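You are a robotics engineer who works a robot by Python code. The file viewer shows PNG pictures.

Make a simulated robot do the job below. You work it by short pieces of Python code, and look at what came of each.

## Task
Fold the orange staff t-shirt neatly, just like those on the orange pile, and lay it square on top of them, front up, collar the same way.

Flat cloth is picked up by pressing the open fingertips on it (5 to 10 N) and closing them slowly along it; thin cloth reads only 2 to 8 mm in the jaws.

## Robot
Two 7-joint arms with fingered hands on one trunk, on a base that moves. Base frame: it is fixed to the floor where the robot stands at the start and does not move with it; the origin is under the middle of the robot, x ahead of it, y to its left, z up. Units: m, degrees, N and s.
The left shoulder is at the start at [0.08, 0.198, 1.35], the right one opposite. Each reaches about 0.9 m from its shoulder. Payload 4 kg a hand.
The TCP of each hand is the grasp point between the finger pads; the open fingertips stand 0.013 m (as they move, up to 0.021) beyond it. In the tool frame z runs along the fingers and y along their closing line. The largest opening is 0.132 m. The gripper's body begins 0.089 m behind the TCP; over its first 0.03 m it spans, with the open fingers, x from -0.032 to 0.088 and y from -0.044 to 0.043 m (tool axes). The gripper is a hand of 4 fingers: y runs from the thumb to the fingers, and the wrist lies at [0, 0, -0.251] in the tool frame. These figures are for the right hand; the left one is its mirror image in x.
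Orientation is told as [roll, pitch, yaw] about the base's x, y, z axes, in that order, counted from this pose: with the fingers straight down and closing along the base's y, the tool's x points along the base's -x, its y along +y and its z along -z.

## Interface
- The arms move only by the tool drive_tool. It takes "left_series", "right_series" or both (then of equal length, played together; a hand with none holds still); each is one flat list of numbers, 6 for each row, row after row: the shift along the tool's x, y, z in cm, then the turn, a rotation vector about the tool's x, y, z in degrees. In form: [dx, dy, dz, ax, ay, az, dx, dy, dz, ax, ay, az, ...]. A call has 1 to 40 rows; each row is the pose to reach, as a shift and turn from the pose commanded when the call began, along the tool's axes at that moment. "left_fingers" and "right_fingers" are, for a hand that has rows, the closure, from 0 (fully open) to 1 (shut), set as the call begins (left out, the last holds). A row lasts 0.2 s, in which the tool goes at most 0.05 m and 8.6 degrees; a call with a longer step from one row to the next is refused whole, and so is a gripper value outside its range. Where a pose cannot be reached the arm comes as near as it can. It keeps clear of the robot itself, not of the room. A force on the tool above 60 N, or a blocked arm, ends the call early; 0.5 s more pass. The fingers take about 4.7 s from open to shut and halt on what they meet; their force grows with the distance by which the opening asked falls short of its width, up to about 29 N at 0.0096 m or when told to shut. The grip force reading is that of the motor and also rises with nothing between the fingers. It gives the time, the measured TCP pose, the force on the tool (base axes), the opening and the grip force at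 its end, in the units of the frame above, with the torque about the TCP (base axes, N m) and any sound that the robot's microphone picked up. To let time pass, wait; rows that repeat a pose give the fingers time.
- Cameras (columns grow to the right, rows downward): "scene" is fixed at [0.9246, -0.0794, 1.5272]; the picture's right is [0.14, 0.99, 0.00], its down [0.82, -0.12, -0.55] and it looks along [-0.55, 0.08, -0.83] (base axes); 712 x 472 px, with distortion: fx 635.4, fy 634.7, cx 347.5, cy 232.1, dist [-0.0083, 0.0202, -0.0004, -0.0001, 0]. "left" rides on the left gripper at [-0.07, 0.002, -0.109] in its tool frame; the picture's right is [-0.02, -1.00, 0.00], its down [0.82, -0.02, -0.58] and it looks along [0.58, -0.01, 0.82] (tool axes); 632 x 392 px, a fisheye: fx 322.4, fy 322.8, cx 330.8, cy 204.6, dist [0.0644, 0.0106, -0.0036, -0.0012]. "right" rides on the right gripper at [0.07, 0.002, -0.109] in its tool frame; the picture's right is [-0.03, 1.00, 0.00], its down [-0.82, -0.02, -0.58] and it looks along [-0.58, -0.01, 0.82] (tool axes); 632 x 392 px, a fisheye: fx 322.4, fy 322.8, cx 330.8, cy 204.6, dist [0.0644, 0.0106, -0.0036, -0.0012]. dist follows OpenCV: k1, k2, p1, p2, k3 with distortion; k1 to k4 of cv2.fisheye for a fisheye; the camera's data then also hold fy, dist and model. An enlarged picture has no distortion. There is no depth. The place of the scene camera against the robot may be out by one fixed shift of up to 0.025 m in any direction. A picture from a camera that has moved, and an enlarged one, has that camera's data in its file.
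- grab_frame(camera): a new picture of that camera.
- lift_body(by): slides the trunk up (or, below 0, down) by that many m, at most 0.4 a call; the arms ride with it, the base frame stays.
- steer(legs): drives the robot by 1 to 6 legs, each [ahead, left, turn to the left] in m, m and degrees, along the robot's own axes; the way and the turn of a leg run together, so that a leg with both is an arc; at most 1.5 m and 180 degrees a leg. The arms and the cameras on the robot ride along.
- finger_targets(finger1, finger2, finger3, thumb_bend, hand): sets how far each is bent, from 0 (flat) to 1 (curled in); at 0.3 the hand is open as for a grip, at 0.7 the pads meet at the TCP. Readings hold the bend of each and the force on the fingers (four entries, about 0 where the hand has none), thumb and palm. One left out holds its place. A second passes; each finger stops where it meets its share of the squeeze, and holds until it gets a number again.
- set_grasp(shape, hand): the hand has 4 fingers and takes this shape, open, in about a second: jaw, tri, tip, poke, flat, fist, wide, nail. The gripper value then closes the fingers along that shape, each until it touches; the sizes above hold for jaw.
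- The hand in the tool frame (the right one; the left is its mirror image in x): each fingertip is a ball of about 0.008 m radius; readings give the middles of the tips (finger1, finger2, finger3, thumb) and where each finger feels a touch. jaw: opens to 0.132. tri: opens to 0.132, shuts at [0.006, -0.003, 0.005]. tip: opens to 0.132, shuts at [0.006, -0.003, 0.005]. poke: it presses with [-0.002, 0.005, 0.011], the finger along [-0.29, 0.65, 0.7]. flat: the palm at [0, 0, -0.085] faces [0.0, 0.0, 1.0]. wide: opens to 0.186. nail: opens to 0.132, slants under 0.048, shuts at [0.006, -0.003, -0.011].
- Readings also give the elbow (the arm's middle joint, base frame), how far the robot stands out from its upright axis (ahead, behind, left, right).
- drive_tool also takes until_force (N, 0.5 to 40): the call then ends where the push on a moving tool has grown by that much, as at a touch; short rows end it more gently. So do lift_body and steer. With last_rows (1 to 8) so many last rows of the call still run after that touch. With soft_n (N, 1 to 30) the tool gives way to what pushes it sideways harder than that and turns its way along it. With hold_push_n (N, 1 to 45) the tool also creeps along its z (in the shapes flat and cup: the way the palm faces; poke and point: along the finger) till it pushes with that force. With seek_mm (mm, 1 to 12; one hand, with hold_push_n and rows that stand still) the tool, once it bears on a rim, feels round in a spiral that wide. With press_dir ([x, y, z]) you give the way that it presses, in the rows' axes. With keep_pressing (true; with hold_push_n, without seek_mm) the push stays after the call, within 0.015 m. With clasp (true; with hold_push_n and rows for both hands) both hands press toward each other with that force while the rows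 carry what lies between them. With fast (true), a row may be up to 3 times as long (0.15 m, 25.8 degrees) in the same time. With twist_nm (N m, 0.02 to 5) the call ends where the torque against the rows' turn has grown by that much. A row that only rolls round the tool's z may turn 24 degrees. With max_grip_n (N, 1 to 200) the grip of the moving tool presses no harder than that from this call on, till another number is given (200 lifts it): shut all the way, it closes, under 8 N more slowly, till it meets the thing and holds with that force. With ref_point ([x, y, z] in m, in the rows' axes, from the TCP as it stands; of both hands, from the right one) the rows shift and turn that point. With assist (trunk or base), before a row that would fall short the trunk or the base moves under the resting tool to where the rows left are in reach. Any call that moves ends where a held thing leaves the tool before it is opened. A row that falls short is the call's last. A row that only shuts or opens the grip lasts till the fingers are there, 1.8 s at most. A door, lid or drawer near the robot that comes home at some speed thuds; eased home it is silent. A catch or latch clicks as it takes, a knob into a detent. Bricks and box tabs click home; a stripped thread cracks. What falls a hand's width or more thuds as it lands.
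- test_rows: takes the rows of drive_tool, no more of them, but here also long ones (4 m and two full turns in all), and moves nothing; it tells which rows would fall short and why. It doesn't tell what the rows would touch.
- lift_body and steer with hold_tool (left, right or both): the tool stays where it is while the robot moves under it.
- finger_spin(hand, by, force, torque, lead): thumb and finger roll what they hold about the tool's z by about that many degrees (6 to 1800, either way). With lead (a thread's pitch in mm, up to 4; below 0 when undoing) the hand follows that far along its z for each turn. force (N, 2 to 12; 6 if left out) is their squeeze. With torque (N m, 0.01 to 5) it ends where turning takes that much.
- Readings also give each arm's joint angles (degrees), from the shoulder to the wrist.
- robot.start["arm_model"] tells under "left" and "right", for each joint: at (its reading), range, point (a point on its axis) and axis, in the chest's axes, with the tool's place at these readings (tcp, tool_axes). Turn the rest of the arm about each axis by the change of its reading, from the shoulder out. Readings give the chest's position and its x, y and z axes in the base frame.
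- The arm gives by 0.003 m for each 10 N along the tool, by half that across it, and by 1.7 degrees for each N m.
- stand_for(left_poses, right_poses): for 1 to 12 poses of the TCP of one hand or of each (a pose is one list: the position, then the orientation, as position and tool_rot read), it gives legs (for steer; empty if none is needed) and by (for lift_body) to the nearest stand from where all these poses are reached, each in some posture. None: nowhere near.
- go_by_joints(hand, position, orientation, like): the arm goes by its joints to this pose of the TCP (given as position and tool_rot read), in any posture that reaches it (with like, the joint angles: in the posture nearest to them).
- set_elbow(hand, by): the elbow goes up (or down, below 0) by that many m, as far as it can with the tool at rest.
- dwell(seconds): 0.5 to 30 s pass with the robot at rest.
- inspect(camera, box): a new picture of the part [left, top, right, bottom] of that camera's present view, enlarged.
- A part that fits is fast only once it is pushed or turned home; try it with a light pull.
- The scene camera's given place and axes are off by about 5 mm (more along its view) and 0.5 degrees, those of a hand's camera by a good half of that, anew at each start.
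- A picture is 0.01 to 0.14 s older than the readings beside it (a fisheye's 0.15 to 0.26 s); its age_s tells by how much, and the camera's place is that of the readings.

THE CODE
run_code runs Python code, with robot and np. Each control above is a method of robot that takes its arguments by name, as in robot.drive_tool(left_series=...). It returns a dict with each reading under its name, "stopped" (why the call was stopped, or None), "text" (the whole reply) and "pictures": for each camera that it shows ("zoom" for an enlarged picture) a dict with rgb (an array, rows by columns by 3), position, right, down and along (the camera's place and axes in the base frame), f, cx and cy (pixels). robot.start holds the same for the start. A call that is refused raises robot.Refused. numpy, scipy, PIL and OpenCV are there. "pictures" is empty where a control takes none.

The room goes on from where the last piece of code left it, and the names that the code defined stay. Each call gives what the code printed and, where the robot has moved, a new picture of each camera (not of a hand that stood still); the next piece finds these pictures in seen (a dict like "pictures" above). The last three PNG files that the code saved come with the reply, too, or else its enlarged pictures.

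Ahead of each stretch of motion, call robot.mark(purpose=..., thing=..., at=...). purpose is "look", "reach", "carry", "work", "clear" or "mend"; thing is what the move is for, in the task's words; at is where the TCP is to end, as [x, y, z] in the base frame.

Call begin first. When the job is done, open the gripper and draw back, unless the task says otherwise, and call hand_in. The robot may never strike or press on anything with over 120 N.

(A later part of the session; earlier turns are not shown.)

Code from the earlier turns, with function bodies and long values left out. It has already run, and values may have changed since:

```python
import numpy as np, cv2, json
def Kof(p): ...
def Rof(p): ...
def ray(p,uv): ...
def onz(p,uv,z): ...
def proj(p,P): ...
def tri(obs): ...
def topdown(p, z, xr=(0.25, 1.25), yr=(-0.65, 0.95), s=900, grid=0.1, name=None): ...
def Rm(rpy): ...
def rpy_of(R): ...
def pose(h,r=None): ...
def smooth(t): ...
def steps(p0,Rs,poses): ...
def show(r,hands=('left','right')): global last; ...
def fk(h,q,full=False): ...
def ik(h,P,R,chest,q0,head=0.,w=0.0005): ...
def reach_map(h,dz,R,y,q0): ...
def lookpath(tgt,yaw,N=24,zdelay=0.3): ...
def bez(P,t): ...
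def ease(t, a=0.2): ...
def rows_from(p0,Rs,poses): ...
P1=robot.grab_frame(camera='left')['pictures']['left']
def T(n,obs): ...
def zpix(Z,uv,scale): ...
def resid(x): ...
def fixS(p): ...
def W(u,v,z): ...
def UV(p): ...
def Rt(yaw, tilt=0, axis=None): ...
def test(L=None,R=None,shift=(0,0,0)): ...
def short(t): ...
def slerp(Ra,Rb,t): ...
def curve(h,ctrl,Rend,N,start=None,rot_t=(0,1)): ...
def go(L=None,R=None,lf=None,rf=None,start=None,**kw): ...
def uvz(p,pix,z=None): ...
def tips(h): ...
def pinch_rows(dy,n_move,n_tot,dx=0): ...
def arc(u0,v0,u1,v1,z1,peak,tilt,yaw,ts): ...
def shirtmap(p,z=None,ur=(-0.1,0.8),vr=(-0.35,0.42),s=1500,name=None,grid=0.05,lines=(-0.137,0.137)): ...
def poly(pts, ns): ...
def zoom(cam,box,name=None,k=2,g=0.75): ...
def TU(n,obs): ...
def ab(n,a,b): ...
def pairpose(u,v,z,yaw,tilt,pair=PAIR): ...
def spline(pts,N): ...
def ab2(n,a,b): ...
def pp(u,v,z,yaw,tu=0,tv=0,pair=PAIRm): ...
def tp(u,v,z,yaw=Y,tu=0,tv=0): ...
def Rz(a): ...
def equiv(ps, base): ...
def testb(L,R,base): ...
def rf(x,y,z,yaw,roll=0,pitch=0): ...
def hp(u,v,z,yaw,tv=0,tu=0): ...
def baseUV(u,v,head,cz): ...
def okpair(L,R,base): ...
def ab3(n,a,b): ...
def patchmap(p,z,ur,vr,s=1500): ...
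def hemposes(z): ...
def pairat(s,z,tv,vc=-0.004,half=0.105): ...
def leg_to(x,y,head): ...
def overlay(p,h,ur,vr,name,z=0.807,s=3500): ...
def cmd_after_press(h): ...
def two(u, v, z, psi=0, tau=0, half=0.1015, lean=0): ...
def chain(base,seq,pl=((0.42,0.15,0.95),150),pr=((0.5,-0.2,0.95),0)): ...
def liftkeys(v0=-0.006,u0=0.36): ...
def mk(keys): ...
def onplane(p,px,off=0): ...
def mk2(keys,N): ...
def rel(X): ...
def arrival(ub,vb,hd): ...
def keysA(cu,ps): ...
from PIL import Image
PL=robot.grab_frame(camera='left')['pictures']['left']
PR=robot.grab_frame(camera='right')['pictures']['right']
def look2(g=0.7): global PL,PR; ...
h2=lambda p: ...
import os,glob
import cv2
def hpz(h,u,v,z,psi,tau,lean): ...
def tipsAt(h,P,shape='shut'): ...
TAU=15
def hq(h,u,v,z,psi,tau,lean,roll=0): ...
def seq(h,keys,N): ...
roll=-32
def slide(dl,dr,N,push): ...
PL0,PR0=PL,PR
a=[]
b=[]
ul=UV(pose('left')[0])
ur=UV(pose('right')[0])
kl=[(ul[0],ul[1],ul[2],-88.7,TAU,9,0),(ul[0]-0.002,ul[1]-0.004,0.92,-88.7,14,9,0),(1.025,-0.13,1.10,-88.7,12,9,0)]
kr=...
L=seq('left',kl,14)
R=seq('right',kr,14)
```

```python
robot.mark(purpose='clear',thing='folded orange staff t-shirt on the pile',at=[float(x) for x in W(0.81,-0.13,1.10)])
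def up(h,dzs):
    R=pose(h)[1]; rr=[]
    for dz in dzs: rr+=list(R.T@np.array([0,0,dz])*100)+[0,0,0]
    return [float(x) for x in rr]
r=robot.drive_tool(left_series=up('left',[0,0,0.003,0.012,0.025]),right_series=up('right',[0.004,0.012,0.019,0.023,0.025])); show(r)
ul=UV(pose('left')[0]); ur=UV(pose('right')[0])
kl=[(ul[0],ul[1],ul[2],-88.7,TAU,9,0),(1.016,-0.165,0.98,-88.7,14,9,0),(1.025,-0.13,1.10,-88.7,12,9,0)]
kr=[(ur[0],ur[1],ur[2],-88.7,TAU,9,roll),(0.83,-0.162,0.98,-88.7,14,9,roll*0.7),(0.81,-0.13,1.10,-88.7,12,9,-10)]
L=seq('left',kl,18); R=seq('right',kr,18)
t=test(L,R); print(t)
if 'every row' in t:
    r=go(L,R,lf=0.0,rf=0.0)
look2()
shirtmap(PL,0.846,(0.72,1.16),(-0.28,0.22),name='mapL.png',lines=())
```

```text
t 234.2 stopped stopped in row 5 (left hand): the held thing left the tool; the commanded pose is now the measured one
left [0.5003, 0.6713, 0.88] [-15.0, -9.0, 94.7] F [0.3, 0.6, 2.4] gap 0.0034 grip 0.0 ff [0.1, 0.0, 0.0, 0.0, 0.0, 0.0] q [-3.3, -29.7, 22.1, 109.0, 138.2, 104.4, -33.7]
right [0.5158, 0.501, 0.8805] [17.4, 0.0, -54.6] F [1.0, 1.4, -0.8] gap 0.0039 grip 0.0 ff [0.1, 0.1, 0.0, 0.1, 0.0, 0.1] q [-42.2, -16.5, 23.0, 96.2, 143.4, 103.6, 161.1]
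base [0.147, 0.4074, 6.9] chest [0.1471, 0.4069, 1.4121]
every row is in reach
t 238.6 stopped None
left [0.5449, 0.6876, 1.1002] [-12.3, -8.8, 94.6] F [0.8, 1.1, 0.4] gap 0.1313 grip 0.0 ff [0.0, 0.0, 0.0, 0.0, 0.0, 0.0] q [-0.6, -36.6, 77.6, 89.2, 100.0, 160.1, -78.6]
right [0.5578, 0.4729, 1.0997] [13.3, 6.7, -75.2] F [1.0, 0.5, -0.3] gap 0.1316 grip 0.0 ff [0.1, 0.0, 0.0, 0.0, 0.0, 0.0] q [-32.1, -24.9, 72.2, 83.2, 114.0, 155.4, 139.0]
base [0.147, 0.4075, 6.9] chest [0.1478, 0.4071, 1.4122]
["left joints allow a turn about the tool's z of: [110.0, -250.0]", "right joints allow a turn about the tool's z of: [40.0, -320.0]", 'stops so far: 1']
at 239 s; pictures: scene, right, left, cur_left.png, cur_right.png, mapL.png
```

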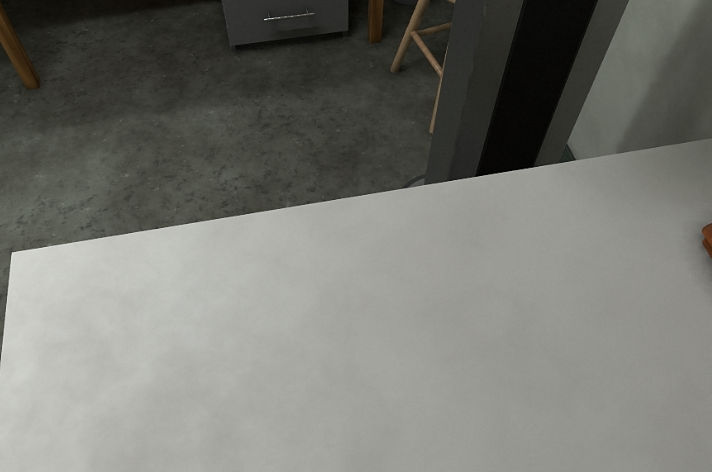

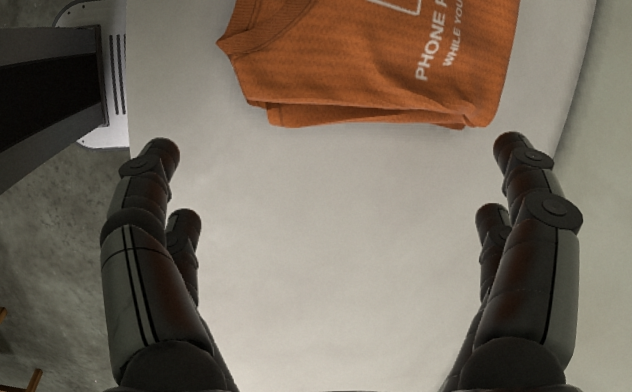

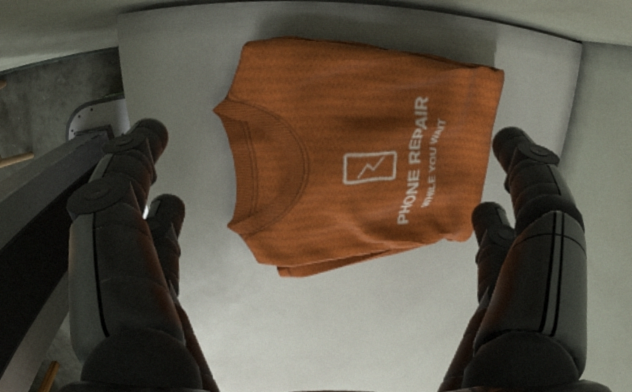

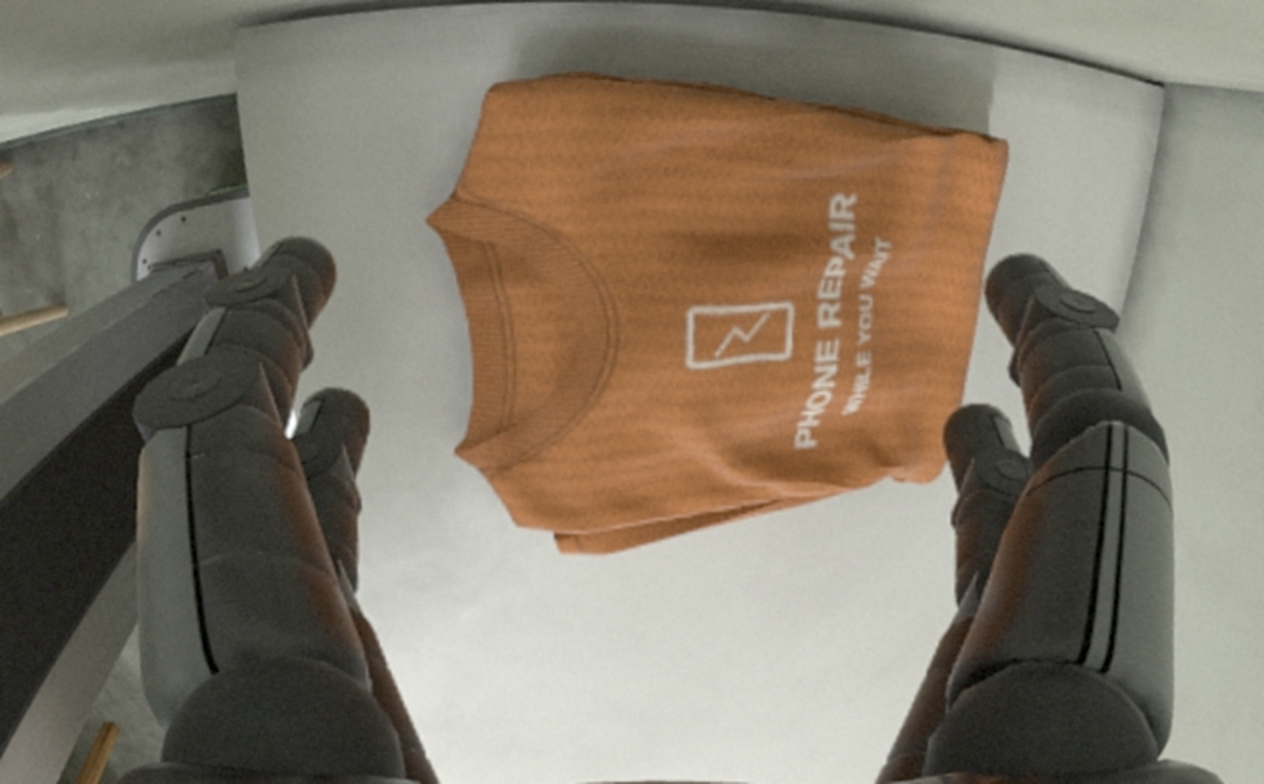

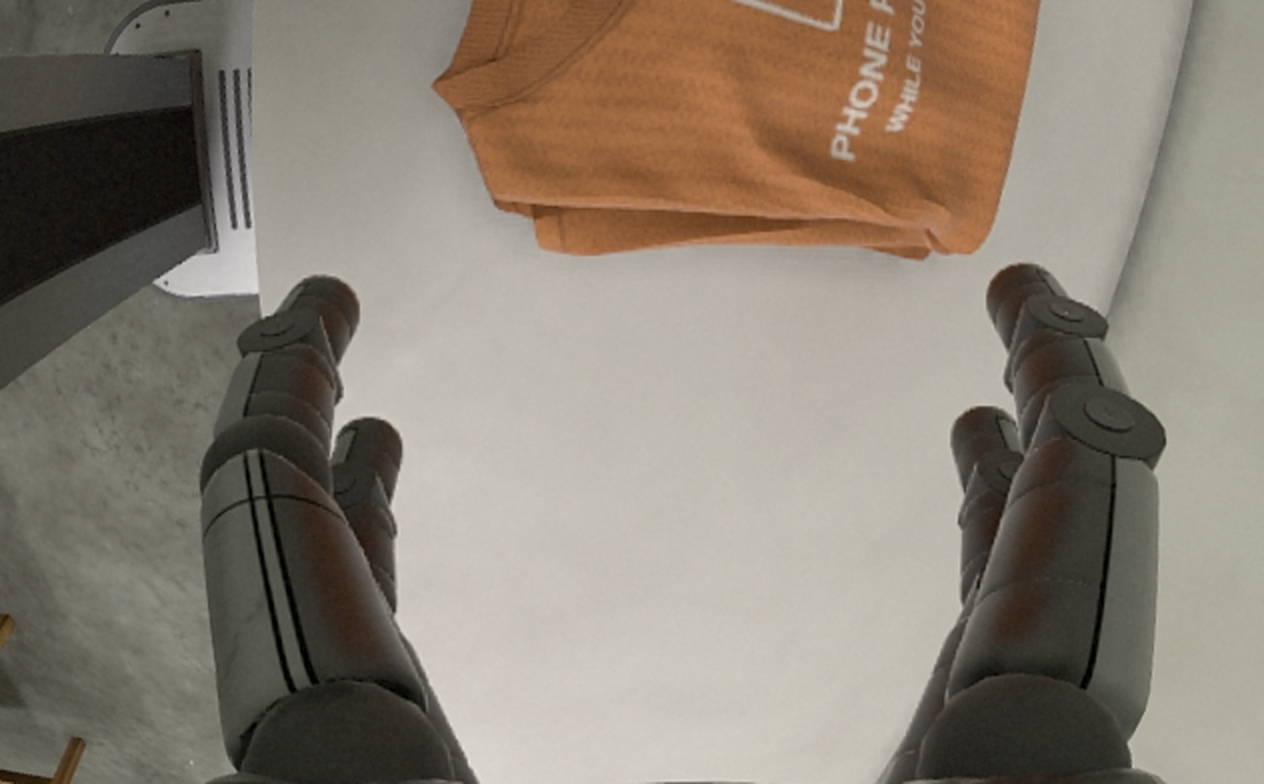

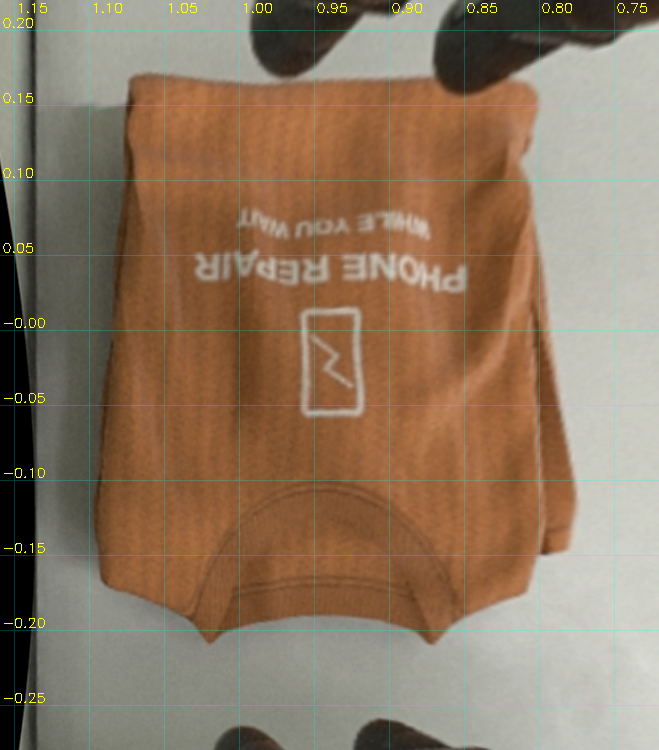

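```python
shirtmap(P1,0.832,(0.72,1.16),(-0.28,0.22),name='m_b.png',lines=(),grid=1.0)
shirtmap(PL,0.85,(0.72,1.16),(-0.28,0.22),name='m_c.png',lines=(),grid=1.0)
A=np.array(Image.open('m_b.png').convert('RGB')); B=np.array(Image.open('m_c.png').convert('RGB'))
os.remove('m_b.png'); os.remove('m_c.png')
def omask(im):
    f=im.astype(float); m=((f[...,0]>1.55*f[...,2])&(f[...,0]>1.25*f[...,1])&(f[...,0]>70)).astype(np.uint8)
    m=cv2.morphologyEx(m,cv2.MORPH_CLOSE,np.ones((7,7),np.uint8))
    cs,_=cv2.findContours(m,cv2.RETR_EXTERNAL,cv2.CHAIN_APPROX_NONE); c=max(cs,key=cv2.contourArea)
    o=np.zeros_like(m); cv2.drawContours(o,[c],-1,1,-1); return o,c
mA,cA=omask(A); mB,cB=omask(B)
for n,m,c in (('pile',mA,cA),('shirt',mB,cB)):
    ys,xs=np.nonzero(m); (cx,cy),(w,h),an=cv2.minAreaRect(c)
    print(n,'centre',round(1.16-xs.mean()/1500,4),round(0.22-ys.mean()/1500,4),'rect',round(w/1500,3),round(h/1500,3),round(an,1),'area',round(m.sum()/1500**2,4),'2-98%',np.round(np.diff(np.percentile(xs,[2,98]))/1500,3),np.round(np.diff(np.percentile(ys,[2,98]))/1500,3))
print('IoU',(mA&mB).sum()/(mA|mB).sum())
C=B.copy(); cv2.drawContours(C,[cA],-1,(0,255,255),1); Image.fromarray(C).save('final_overlay.png')
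F1=zoom('left',[200,20,510,290],name='z_1.png',k=2)
F2=zoom('right',[200,0,520,160],name='z_2.png',k=2)
```

```text
pile centre 0.9332 -0.0191 rect 0.365 0.297 89.7 area 0.096 2-98% [0.265] [0.335]
shirt centre 0.9428 -0.0184 rect 0.377 0.317 89.4 area 0.1012 2-98% [0.28] [0.339]
IoU 0.8939556287913392
at 239 s; pictures: final_overlay.png, z_1.png, z_2.png
```

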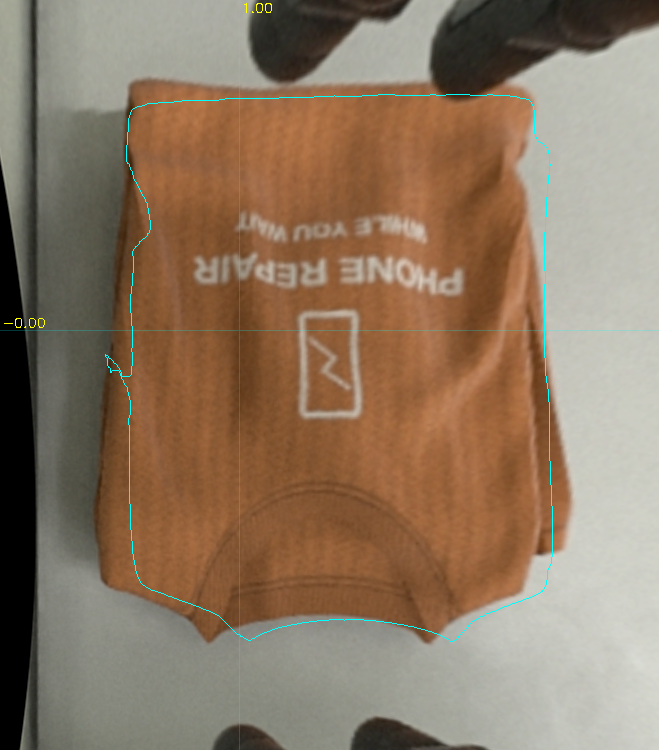

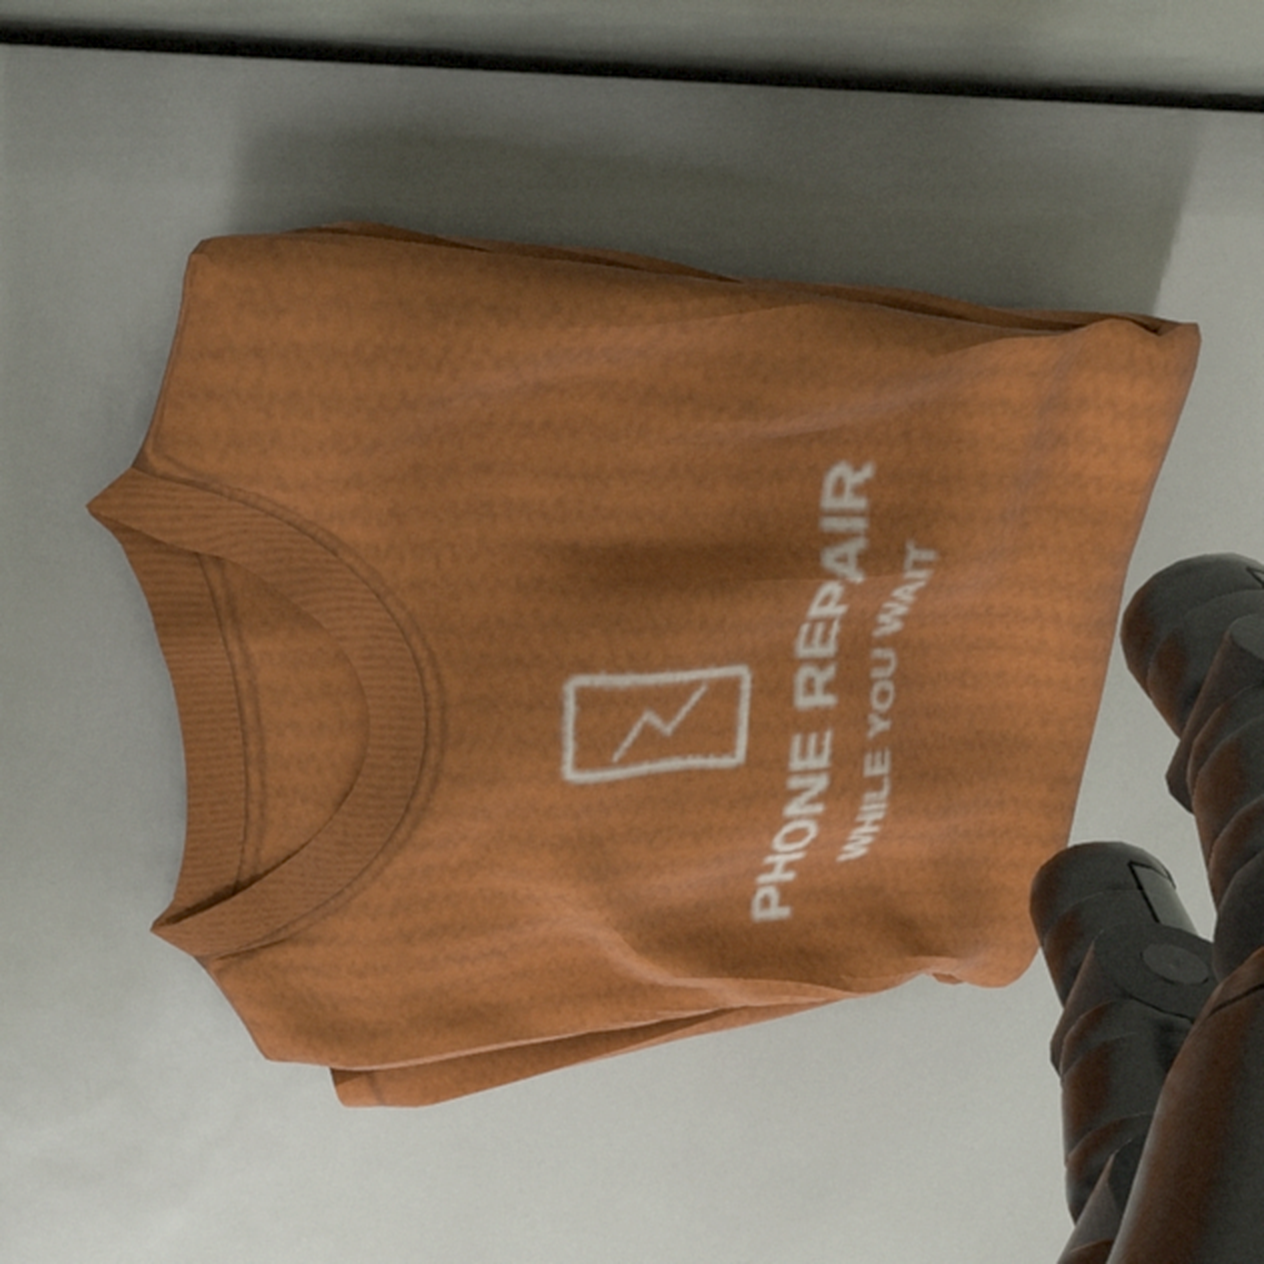

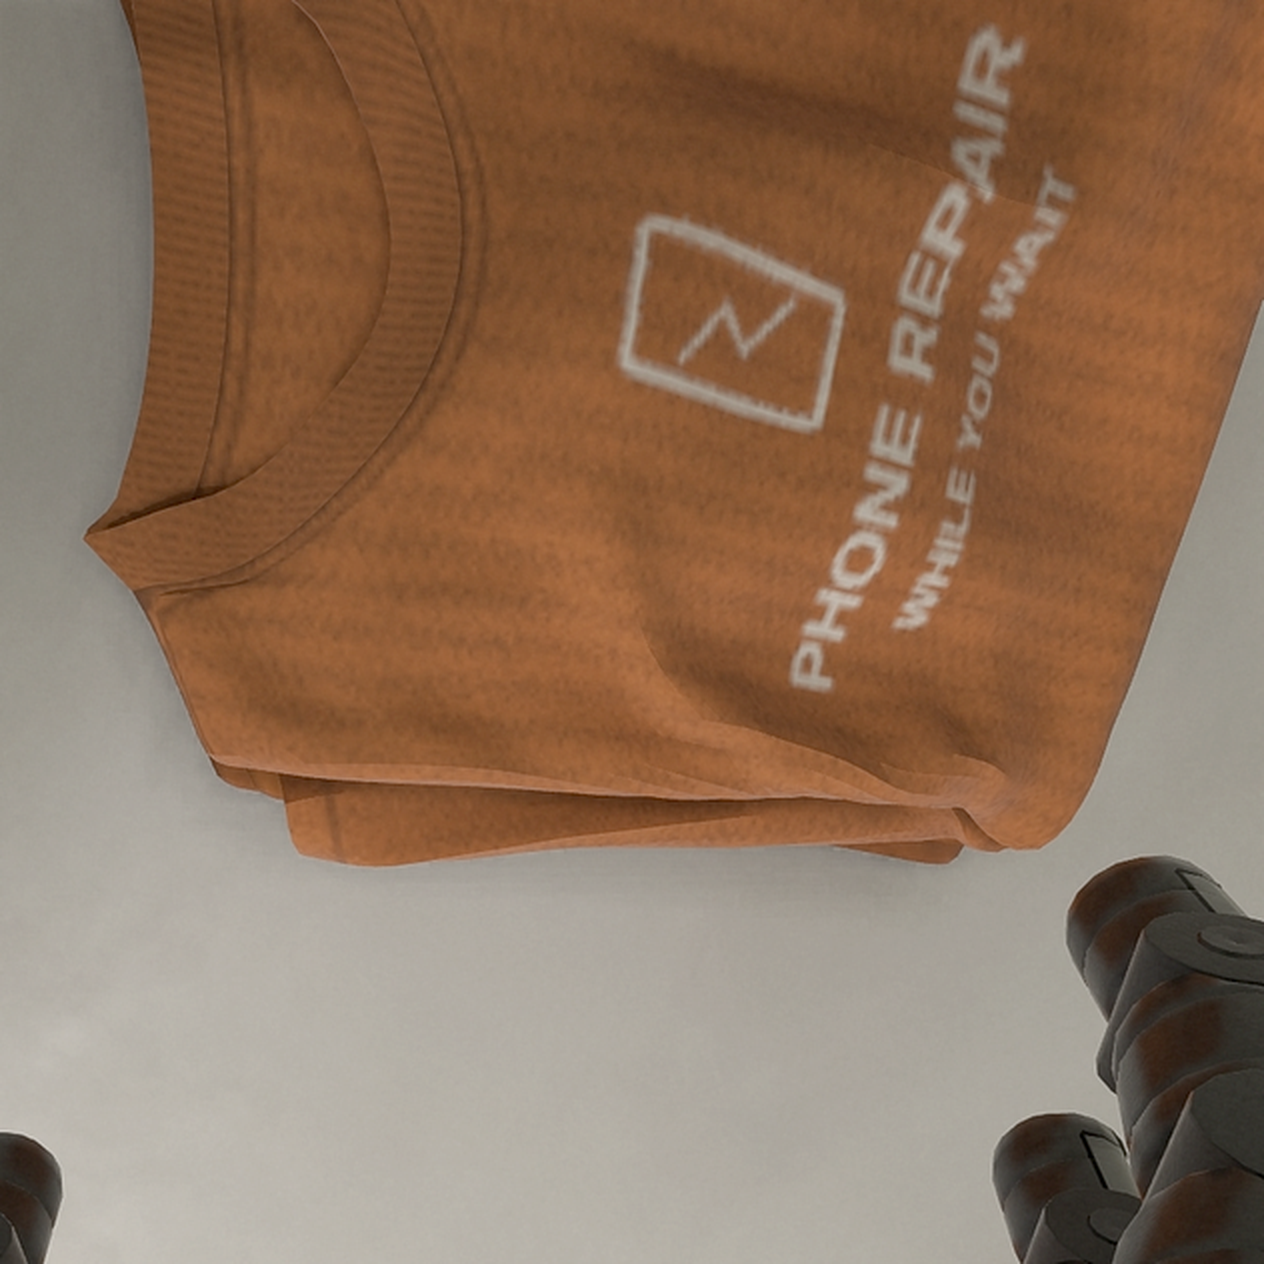

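Request:
hand_in()

```text
Handed in.
```

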